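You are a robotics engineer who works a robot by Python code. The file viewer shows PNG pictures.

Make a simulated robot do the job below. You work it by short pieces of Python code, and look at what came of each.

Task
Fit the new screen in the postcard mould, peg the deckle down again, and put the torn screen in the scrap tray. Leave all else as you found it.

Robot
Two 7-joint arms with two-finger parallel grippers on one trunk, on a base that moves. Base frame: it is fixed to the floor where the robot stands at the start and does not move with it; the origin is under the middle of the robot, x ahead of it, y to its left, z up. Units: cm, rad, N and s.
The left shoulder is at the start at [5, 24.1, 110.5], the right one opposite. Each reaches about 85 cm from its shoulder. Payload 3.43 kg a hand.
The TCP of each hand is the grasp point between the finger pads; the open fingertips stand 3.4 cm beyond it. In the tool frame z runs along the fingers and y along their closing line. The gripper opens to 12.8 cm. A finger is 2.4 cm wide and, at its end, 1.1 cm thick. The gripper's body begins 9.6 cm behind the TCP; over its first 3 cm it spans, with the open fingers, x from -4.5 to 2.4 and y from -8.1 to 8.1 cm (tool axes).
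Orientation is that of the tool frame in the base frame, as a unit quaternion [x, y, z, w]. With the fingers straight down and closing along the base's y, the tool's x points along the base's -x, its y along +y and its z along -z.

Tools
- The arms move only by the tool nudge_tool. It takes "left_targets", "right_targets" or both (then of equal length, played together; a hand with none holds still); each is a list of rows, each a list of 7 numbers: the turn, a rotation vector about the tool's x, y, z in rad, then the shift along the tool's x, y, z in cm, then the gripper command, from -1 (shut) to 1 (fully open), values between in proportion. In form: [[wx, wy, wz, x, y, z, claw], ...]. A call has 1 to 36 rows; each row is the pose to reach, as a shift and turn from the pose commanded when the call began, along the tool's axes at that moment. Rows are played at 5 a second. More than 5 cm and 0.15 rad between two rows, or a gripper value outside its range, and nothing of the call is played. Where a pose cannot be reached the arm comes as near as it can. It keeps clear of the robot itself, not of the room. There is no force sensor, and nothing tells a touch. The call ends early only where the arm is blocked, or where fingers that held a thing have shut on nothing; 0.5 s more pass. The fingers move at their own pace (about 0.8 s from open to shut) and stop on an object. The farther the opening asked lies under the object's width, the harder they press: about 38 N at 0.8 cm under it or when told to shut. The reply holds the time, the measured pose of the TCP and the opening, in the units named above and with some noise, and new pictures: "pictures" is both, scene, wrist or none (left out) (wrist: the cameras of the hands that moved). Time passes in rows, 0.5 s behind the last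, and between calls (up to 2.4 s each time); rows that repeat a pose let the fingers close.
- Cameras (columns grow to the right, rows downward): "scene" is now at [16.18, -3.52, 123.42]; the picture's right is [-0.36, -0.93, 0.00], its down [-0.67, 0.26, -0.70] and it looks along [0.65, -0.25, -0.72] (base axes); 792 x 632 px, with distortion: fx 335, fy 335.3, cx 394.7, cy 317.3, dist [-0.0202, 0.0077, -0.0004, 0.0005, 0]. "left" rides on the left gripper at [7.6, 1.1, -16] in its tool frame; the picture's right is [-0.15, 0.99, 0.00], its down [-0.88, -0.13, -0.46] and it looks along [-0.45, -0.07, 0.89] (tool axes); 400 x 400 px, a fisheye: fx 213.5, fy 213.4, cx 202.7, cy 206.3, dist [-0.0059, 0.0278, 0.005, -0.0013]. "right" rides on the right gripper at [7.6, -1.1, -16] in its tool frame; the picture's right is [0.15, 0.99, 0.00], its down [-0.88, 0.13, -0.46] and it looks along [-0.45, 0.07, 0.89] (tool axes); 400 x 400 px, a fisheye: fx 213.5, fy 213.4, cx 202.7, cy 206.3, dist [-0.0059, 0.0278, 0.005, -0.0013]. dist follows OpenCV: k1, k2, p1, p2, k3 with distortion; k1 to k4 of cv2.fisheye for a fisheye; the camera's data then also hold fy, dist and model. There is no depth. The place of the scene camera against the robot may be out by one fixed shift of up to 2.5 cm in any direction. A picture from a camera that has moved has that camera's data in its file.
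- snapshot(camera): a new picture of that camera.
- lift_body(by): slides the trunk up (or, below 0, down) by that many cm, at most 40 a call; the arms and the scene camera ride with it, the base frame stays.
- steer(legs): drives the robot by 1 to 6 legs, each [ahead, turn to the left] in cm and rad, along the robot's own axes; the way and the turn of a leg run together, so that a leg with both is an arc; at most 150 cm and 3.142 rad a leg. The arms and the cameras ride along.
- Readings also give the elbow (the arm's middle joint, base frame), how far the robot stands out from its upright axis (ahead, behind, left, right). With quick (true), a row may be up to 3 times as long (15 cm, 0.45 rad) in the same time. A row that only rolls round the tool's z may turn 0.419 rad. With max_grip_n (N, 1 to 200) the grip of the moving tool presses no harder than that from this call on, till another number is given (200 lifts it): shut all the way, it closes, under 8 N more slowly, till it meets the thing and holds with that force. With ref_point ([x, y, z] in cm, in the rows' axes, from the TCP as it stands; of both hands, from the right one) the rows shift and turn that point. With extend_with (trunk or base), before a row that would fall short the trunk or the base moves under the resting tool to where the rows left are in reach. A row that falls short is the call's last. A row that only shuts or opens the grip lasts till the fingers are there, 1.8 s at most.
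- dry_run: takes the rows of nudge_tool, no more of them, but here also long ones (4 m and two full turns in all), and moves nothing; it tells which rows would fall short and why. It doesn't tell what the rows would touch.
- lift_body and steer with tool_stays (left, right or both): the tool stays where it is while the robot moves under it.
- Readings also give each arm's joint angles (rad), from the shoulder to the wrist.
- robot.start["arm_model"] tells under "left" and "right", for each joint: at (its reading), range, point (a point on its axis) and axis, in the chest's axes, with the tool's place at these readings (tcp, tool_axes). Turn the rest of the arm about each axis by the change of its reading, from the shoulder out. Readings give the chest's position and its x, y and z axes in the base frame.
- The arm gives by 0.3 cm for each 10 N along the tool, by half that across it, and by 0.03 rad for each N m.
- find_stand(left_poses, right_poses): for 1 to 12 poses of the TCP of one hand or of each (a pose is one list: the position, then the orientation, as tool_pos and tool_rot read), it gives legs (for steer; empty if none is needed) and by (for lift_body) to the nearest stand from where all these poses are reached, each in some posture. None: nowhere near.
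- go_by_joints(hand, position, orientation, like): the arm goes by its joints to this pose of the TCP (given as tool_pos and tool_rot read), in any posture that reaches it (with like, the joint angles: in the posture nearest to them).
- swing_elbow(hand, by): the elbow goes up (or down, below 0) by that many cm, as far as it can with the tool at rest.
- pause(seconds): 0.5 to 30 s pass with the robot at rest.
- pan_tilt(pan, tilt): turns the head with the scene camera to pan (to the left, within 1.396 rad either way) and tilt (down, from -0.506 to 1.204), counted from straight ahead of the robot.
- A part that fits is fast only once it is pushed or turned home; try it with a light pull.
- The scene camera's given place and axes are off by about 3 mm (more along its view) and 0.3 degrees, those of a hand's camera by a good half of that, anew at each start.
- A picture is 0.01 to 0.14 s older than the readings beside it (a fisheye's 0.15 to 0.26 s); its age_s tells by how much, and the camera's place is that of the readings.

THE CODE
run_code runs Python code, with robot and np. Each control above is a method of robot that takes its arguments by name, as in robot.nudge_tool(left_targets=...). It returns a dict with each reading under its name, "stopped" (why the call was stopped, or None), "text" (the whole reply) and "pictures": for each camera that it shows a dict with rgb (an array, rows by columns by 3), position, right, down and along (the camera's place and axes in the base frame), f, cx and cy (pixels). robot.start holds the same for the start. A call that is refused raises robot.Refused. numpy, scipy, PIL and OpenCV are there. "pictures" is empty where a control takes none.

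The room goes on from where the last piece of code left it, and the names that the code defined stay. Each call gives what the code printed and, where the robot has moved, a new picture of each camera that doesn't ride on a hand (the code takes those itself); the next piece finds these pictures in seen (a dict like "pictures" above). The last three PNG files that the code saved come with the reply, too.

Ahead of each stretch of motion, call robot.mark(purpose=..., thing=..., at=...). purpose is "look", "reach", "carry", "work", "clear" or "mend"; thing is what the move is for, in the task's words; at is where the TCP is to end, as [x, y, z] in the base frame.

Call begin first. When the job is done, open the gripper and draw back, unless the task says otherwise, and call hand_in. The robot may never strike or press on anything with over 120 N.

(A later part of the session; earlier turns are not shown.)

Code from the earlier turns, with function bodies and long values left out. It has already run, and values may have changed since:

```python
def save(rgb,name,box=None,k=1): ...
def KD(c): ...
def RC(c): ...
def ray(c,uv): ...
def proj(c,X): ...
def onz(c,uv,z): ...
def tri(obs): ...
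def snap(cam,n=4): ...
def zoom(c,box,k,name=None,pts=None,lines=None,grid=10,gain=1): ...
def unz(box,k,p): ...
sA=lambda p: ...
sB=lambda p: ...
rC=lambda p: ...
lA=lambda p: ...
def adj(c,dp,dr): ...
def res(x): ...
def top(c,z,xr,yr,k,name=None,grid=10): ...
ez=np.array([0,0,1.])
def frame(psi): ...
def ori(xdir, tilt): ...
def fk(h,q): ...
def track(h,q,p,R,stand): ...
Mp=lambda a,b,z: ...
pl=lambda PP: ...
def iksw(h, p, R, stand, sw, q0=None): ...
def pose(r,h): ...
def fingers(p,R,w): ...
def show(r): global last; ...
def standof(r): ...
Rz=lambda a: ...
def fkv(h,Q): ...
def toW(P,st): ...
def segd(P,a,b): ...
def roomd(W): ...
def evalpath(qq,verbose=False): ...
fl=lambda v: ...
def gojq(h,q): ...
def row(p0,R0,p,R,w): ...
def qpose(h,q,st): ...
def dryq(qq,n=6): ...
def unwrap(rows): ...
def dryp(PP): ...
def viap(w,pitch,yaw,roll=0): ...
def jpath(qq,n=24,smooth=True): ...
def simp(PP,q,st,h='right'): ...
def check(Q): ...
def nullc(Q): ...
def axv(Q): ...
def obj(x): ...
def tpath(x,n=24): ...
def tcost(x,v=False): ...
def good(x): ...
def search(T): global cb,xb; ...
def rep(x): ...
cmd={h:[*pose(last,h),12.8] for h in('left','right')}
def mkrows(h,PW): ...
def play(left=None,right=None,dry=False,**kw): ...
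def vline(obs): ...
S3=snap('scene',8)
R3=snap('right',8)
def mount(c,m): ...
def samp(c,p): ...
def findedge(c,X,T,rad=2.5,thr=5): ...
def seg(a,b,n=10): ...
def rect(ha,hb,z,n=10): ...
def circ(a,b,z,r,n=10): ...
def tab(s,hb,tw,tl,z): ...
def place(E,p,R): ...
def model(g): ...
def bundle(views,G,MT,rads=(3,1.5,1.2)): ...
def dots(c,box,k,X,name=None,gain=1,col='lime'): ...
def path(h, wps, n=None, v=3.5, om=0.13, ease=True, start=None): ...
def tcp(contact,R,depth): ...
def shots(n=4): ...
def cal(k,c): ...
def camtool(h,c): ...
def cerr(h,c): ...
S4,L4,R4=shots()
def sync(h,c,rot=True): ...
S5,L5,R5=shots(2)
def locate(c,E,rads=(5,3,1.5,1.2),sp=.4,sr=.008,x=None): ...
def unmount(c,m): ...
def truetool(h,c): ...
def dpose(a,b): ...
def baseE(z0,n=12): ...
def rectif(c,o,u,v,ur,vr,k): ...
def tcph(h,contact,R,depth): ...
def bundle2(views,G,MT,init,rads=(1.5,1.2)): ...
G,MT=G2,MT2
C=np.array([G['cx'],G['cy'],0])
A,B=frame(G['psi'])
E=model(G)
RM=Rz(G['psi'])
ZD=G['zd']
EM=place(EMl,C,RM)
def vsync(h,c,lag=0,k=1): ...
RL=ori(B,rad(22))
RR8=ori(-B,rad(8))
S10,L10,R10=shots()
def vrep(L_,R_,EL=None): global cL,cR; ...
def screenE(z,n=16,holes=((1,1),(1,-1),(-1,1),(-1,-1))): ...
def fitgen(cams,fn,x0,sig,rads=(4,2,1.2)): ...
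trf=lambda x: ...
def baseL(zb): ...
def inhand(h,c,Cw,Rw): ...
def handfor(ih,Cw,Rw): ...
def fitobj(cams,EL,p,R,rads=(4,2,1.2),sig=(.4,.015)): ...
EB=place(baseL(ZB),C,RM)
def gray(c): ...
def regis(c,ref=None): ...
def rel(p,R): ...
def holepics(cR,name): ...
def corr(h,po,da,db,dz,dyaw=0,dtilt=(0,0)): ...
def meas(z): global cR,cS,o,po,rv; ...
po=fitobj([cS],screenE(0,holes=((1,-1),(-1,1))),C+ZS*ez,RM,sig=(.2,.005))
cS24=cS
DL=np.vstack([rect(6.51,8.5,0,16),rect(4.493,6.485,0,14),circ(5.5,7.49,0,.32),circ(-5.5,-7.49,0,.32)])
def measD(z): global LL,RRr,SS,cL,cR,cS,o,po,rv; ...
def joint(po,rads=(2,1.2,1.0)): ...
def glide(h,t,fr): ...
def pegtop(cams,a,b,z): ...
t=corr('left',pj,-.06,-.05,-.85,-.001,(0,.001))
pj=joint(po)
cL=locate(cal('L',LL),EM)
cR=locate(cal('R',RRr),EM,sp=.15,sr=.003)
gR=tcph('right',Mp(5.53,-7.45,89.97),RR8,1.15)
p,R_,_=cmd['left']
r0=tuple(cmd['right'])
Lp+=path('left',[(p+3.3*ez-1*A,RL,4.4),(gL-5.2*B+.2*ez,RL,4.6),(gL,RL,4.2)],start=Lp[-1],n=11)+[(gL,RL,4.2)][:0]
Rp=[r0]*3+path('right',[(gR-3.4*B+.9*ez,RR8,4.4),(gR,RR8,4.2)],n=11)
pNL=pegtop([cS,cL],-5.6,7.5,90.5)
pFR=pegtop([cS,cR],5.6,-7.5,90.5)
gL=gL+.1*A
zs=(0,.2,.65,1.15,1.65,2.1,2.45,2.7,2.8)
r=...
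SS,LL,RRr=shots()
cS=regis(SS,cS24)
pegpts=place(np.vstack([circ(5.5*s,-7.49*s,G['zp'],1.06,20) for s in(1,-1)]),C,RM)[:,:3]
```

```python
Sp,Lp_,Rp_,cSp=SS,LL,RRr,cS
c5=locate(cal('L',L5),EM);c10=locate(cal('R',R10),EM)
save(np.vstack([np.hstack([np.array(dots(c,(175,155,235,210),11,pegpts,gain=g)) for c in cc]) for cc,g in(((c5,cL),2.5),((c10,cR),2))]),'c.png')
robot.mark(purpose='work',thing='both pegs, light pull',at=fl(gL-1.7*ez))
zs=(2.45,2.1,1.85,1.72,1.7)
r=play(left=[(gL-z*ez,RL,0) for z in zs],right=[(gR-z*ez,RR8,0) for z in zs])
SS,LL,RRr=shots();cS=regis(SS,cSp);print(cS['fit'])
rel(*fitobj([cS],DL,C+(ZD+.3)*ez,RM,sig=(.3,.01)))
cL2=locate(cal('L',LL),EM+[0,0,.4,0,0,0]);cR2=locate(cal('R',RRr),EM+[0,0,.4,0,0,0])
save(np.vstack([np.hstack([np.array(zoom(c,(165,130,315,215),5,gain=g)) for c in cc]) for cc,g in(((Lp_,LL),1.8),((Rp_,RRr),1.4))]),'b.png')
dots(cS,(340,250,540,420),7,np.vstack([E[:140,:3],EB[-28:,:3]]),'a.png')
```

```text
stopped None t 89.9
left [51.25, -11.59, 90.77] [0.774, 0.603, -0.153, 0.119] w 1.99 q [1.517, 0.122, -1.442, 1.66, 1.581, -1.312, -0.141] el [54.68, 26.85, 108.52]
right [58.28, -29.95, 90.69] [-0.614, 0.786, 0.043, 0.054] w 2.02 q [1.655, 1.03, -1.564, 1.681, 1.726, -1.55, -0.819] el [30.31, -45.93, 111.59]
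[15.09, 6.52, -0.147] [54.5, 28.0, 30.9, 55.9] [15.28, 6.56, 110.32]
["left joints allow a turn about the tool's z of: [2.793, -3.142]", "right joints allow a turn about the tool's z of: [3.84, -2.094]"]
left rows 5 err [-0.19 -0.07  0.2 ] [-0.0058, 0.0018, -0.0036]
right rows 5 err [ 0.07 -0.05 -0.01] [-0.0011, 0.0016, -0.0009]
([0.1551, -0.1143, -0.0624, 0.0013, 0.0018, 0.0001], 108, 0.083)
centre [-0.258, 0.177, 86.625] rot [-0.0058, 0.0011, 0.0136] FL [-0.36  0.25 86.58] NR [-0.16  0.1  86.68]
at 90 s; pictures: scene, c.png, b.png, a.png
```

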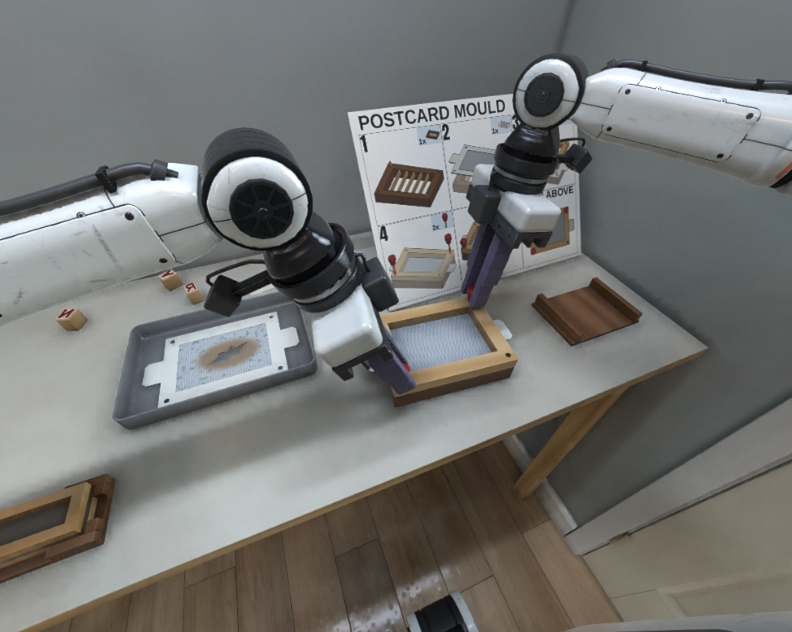

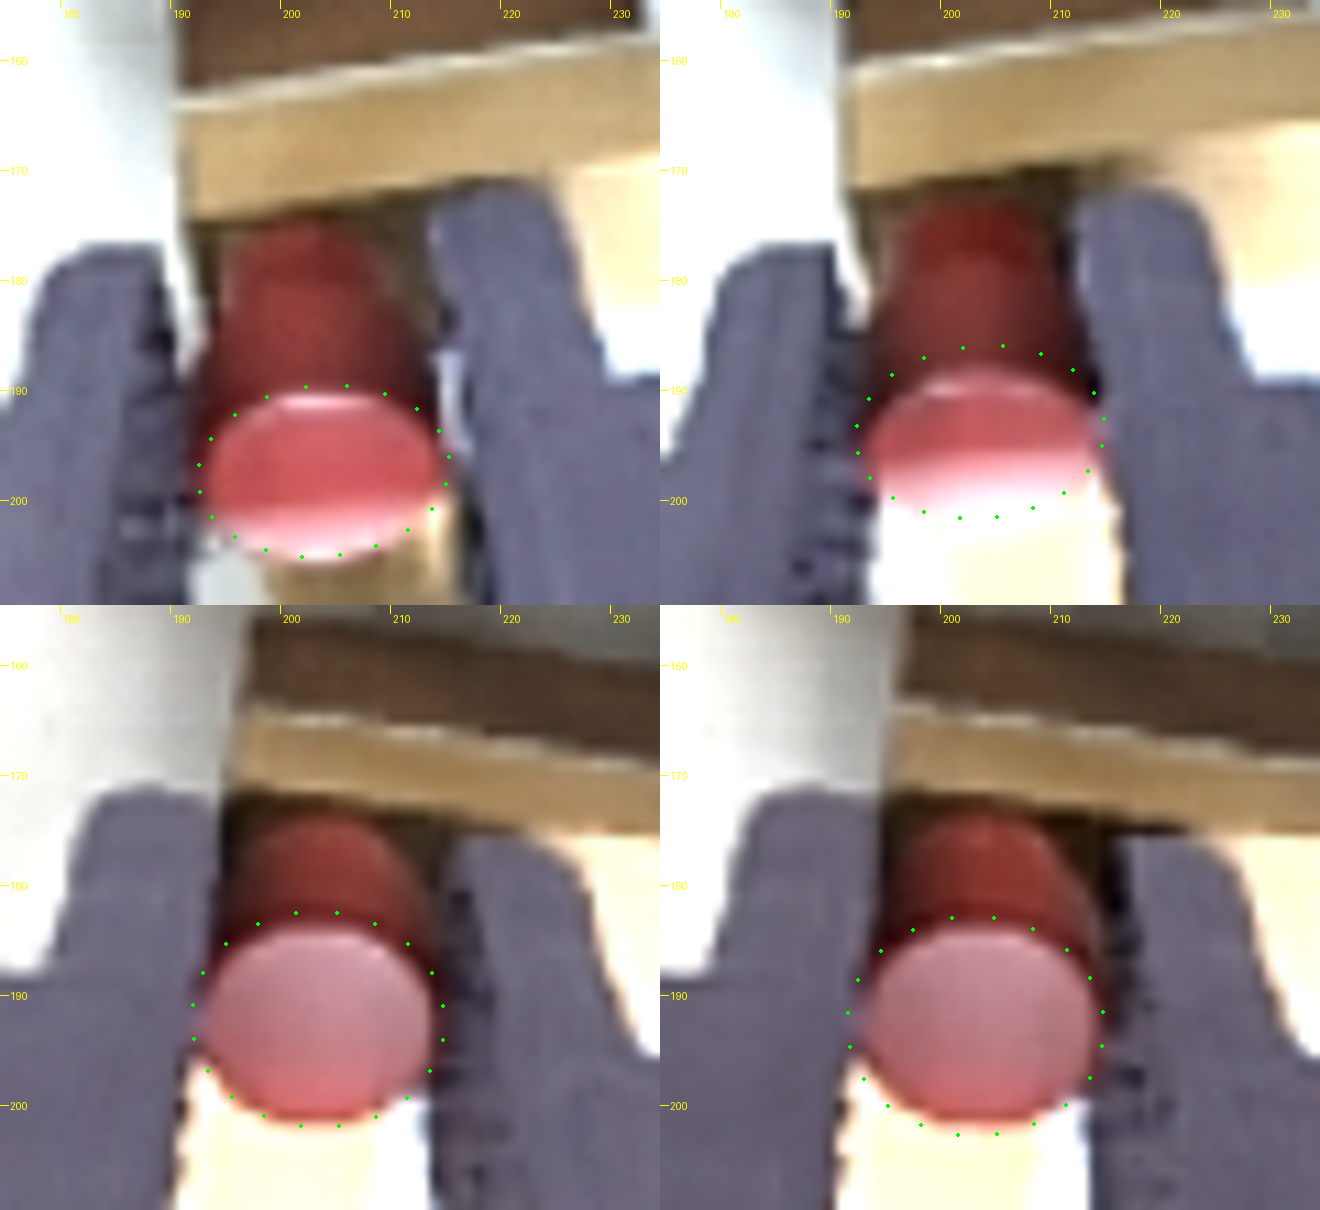

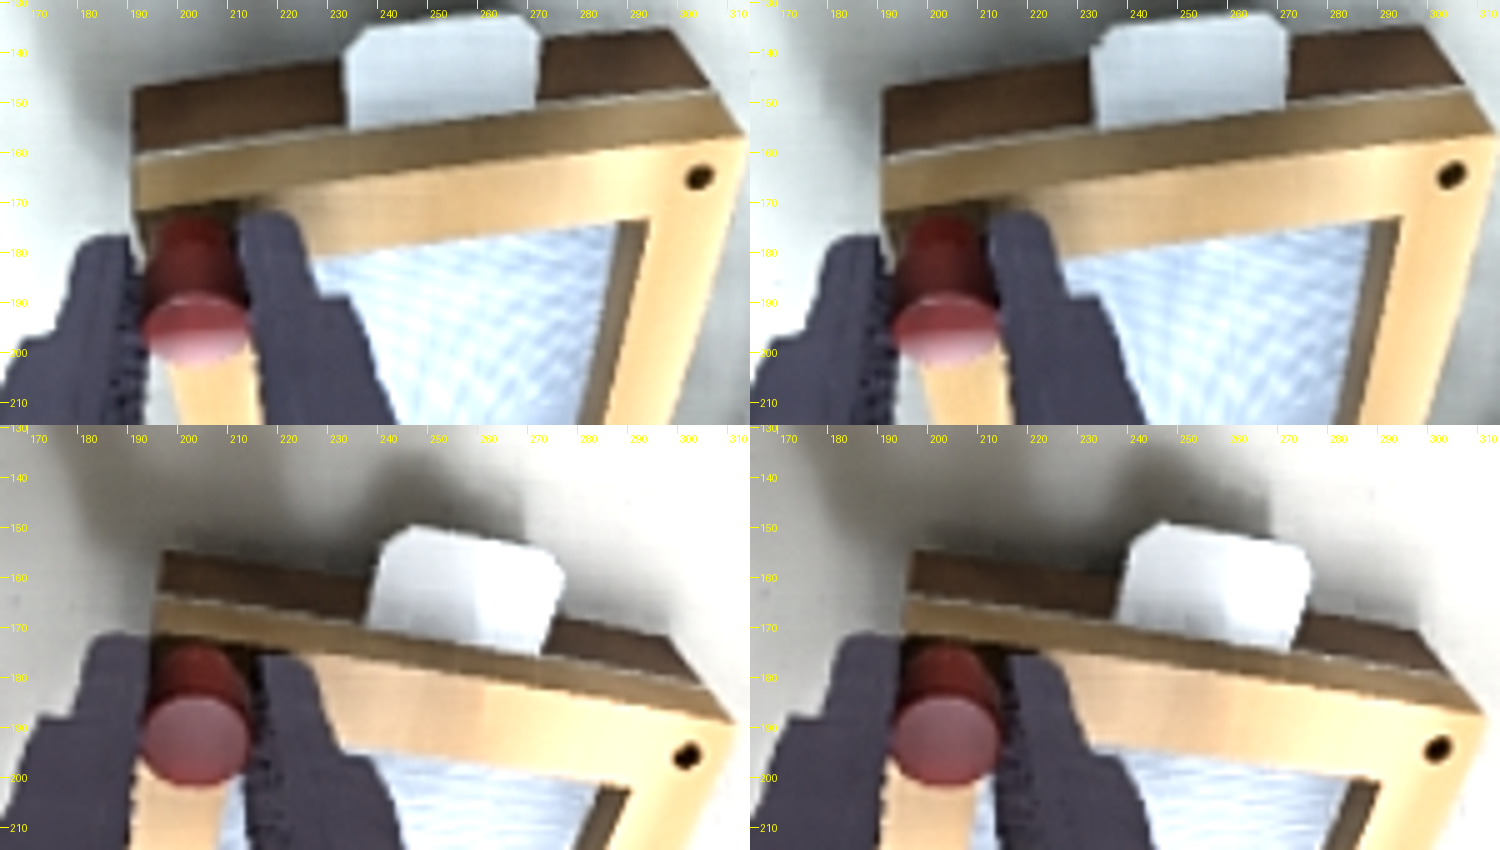

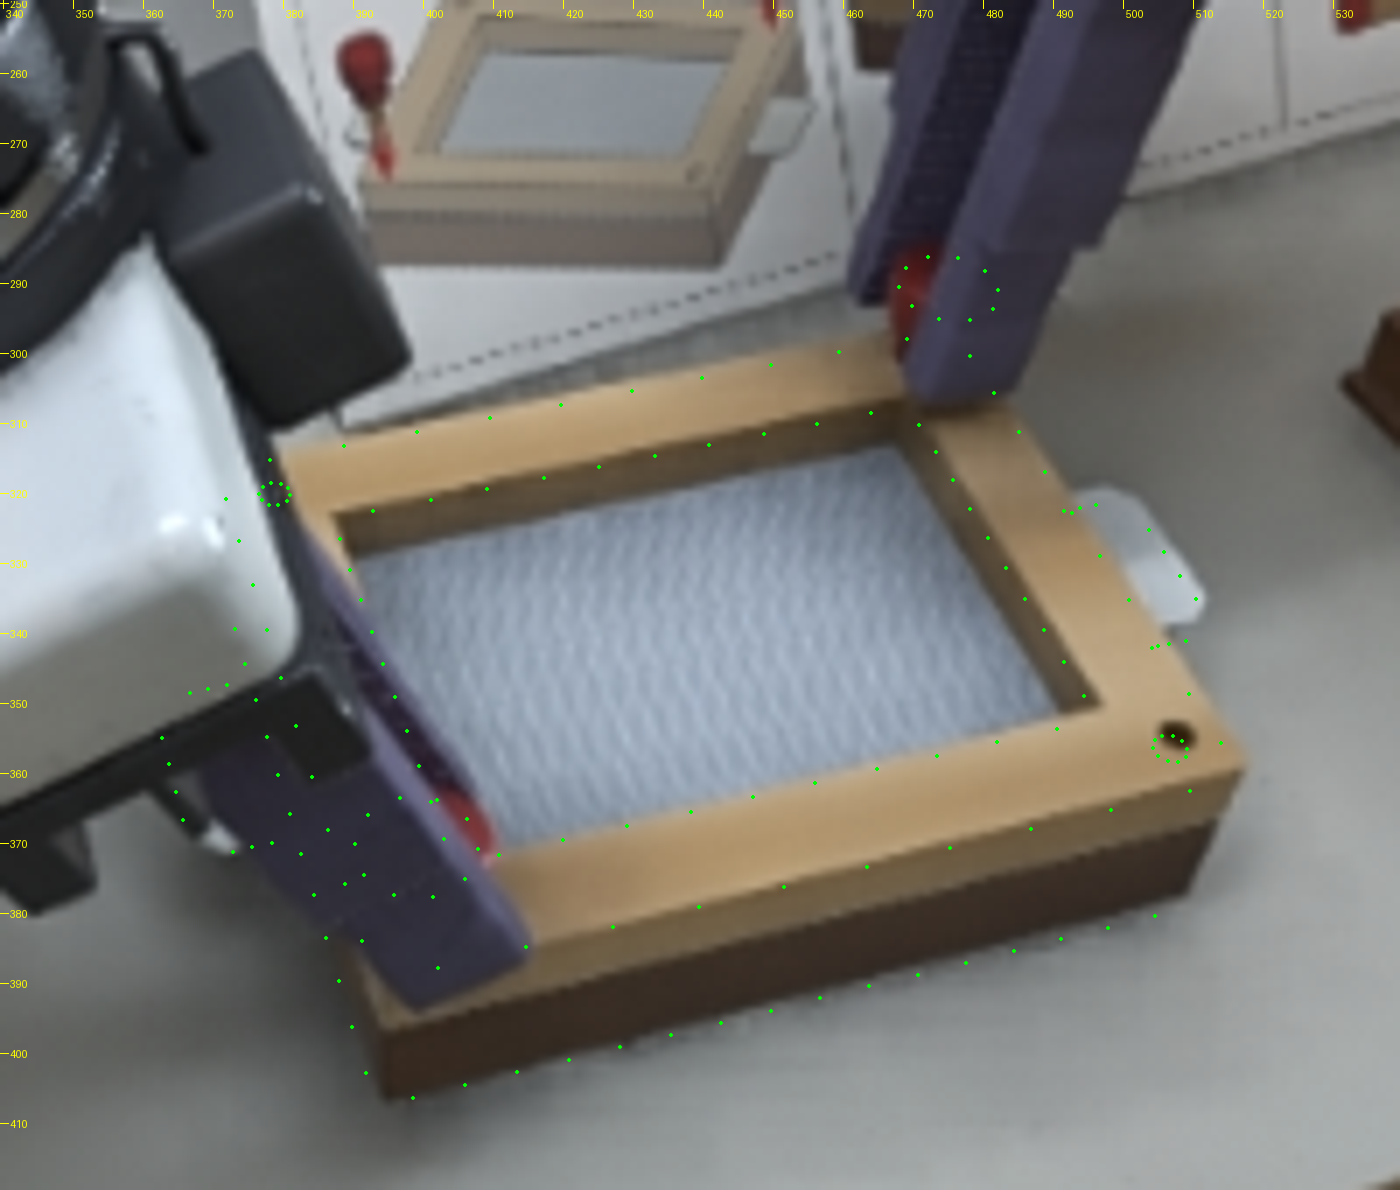

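```python
robot.mark(purpose='work',thing='both pegs',at=fl(gL-2.15*ez))
zs=(1.9,2.25,2.65,2.95,3.05)
r=play(left=[(gL-z*ez,RL,0) for z in zs],right=[(gR-z*ez,RR8,0) for z in zs])
endL=gL+10*ez+12*B;endR=gR+9*ez-1*A
robot.mark(purpose='clear',thing='postcard mould',at=fl(endL))
Lp=[(gL-2.5*ez,RL,0),(gL-2.3*ez,RL,0),(gL-2.3*ez,RL,5),(gL-1.5*ez,RL,5.5)]
Rp=[(gR-2.5*ez,RR8,0),(gR-2.35*ez,RR8,0),(gR-2.35*ez,RR8,5),(gR-1.5*ez,RR8,5.5)]
Lp+=path('left',[(gL+3*ez+.5*B,RL,7),(endL,RL,12.8)],start=Lp[-1],n=9);Rp+=path('right',[(gR+3*ez,RR8,7),(endR,RR8,12.8)],start=Rp[-1],n=9)
r=play(left=Lp,right=Rp)
SF,LF,RF=shots(8);cS=regis(SF,cS24);print(cS['fit'])
pf=fitobj([cS],DL,C+ZD*ez,RM,sig=(.2,.005));rel(*pf)
save(np.hstack([np.array(zoom(c,(355,275,525,415),5)) for c in(S3,SF)]),'a.png')
save(np.hstack([LF['rgb'][:280],RF['rgb'][:280]]),'b.png',k=2)
cs_=[locate(cal('S',SF),EM,(2,1.2),sp=.2,sr=.005),locate(cal('L',LF),EM),locate(cal('R',RF),EM)]
print('now',pegtop(cs_,-5.5,7.5,88.4),pegtop(cs_,5.5,-7.5,88.4))
c0_=[locate(cal('S',S3),EM,(2,1.2),sp=.2,sr=.005),locate(cal('L',L4),EM),locate(cal('R',R3),EM)]
print('start',pegtop(c0_,-5.5,7.5,88.4),pegtop(c0_,5.5,-7.5,88.4))
```

```text
stopped None t 91.2
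left [51.3, -11.49, 90.34] [0.773, 0.603, -0.154, 0.124] w 1.99 q [1.508, 0.129, -1.457, 1.662, 1.573, -1.285, -0.15] el [54.51, 26.96, 108.71]
right [58.35, -30.05, 90.21] [-0.614, 0.786, 0.04, 0.056] w 2.02 q [1.639, 1.033, -1.566, 1.682, 1.71, -1.532, -0.82] el [30.2, -46.09, 111.65]
[15.09, 6.52, -0.147] [54.4, 28.0, 31.2, 55.8] [15.0, 6.67, 110.32]
["left joints allow a turn about the tool's z of: [2.793, -3.142]", "right joints allow a turn about the tool's z of: [3.84, -2.094]"]
left rows 5 err [-0.14  0.03  1.12] [-0.015, -0.0024, -0.0012]
right rows 5 err [ 0.14 -0.15  0.86] [-0.0033, -0.0052, -0.0014]
stopped None t 94.7
left [54.3, 0.05, 102.41] [0.774, 0.605, -0.148, 0.118] w 12.79 q [1.67, 0.44, -1.243, 1.796, 1.845, -1.538, -0.251] el [53.77, 36.69, 113.85]
right [57.11, -29.7, 101.61] [-0.613, 0.787, 0.041, 0.055] w 12.8 q [1.834, 0.998, -1.47, 1.635, 1.838, -1.78, -0.773] el [30.57, -45.27, 115.38]
[15.09, 6.52, -0.147] [54.9, 28.0, 41.9, 55.5] [15.4, 6.53, 110.44]
["left joints allow a turn about the tool's z of: [2.793, -3.84]", "right joints allow a turn about the tool's z of: [3.84, -2.269]"]
left rows 13 err [-0.03 -0.08  0.14] [0.0023, -0.0043, 0.0003]
right rows 13 err [-0.13 -0.04  0.21] [-0.003, -0.0022, -0.004]
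([-0.0401, 0.0258, 0.0465, -0.0006, -0.0009, 0.0002], 118, 0.055)
centre [-0.021, -0.064, 86.017] rot [-0.0014, -0.0037, 0.014] FL [-0.13  0.01 86.03] NR [ 0.08 -0.14 86.01]
now [-5.45  7.45 88.39] [ 5.54 -7.48 88.33]
start [-5.47  7.47 88.34] [ 5.55 -7.49 88.34]
at 95 s; pictures: scene, a.png, b.png
```

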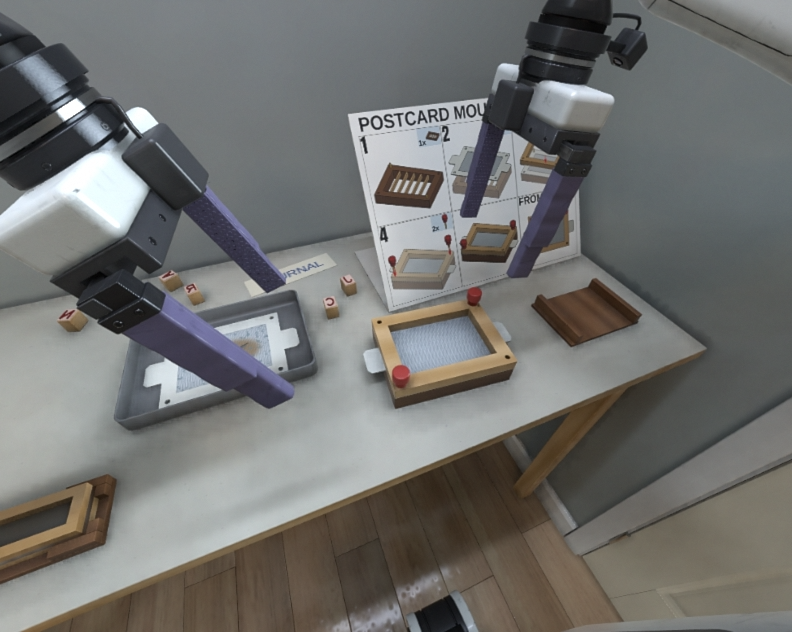

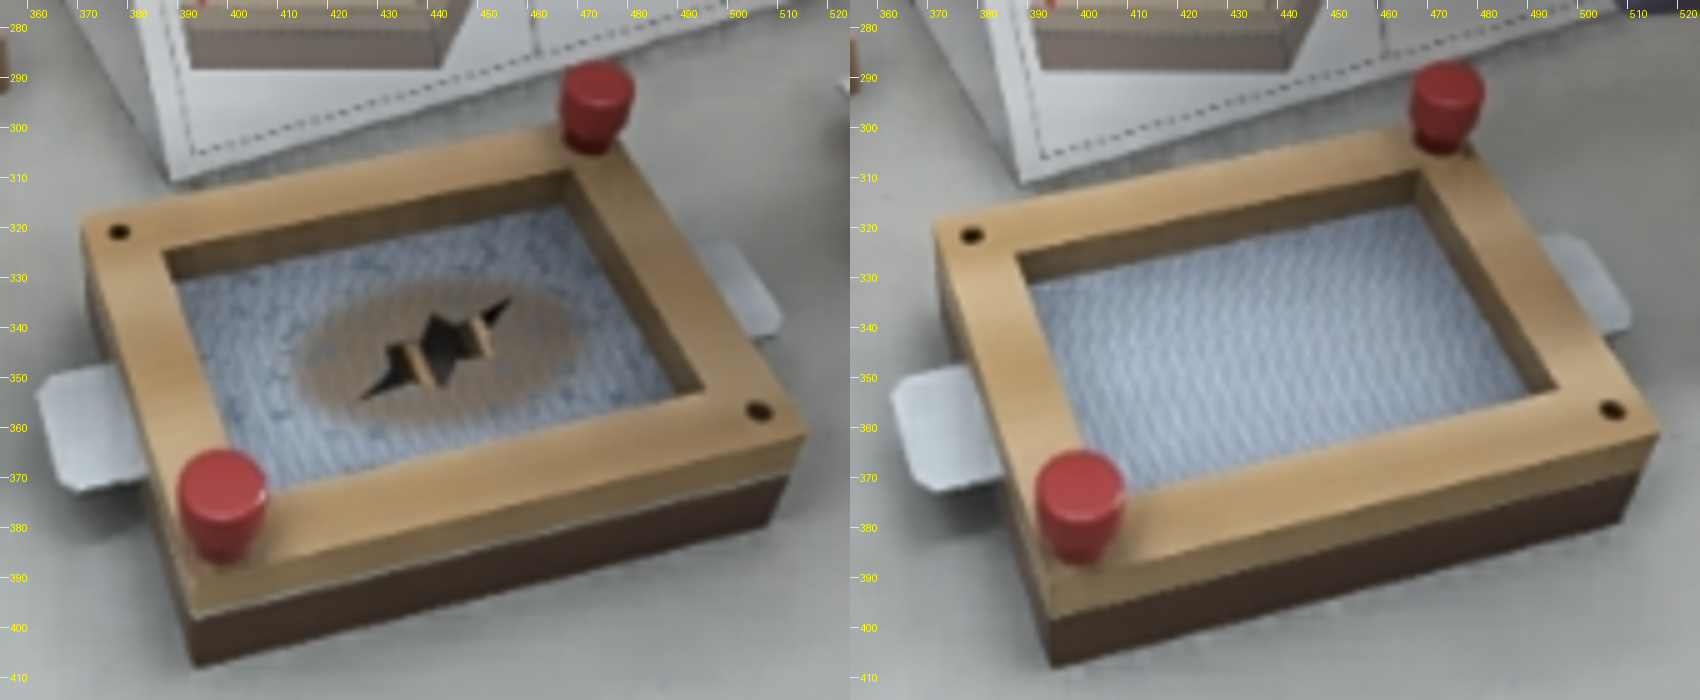

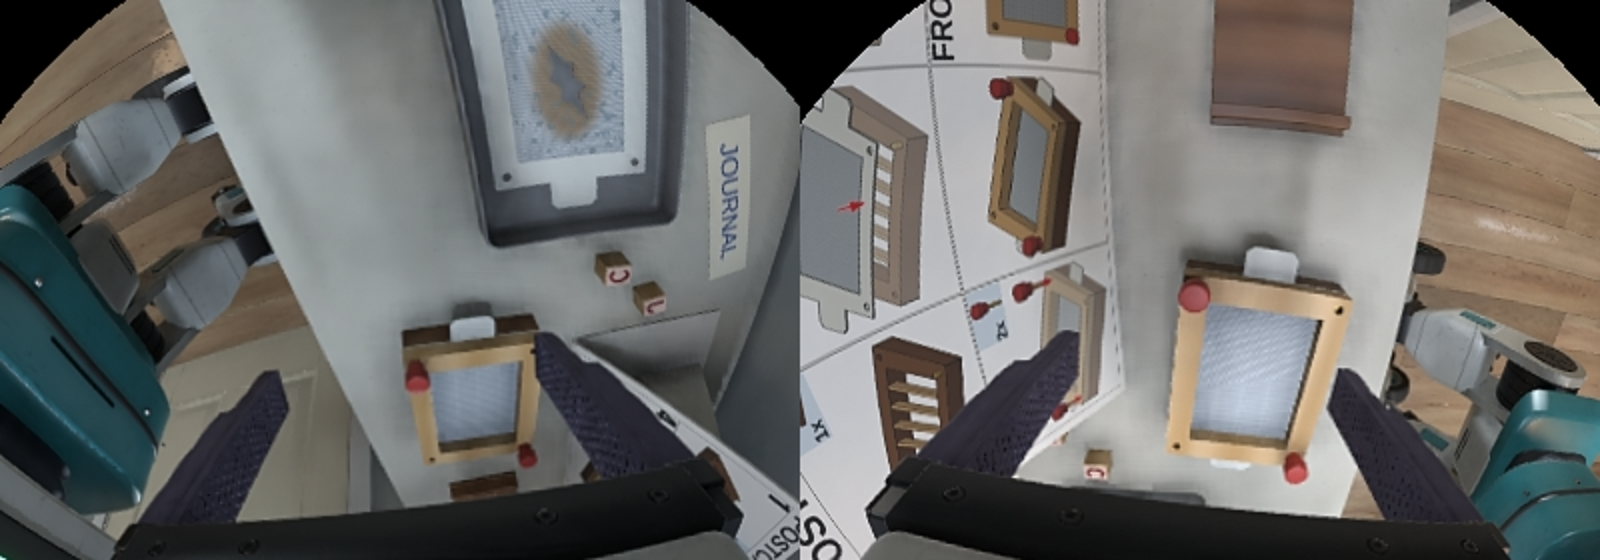

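Request:
hand_in()

```text
Handed in.
```

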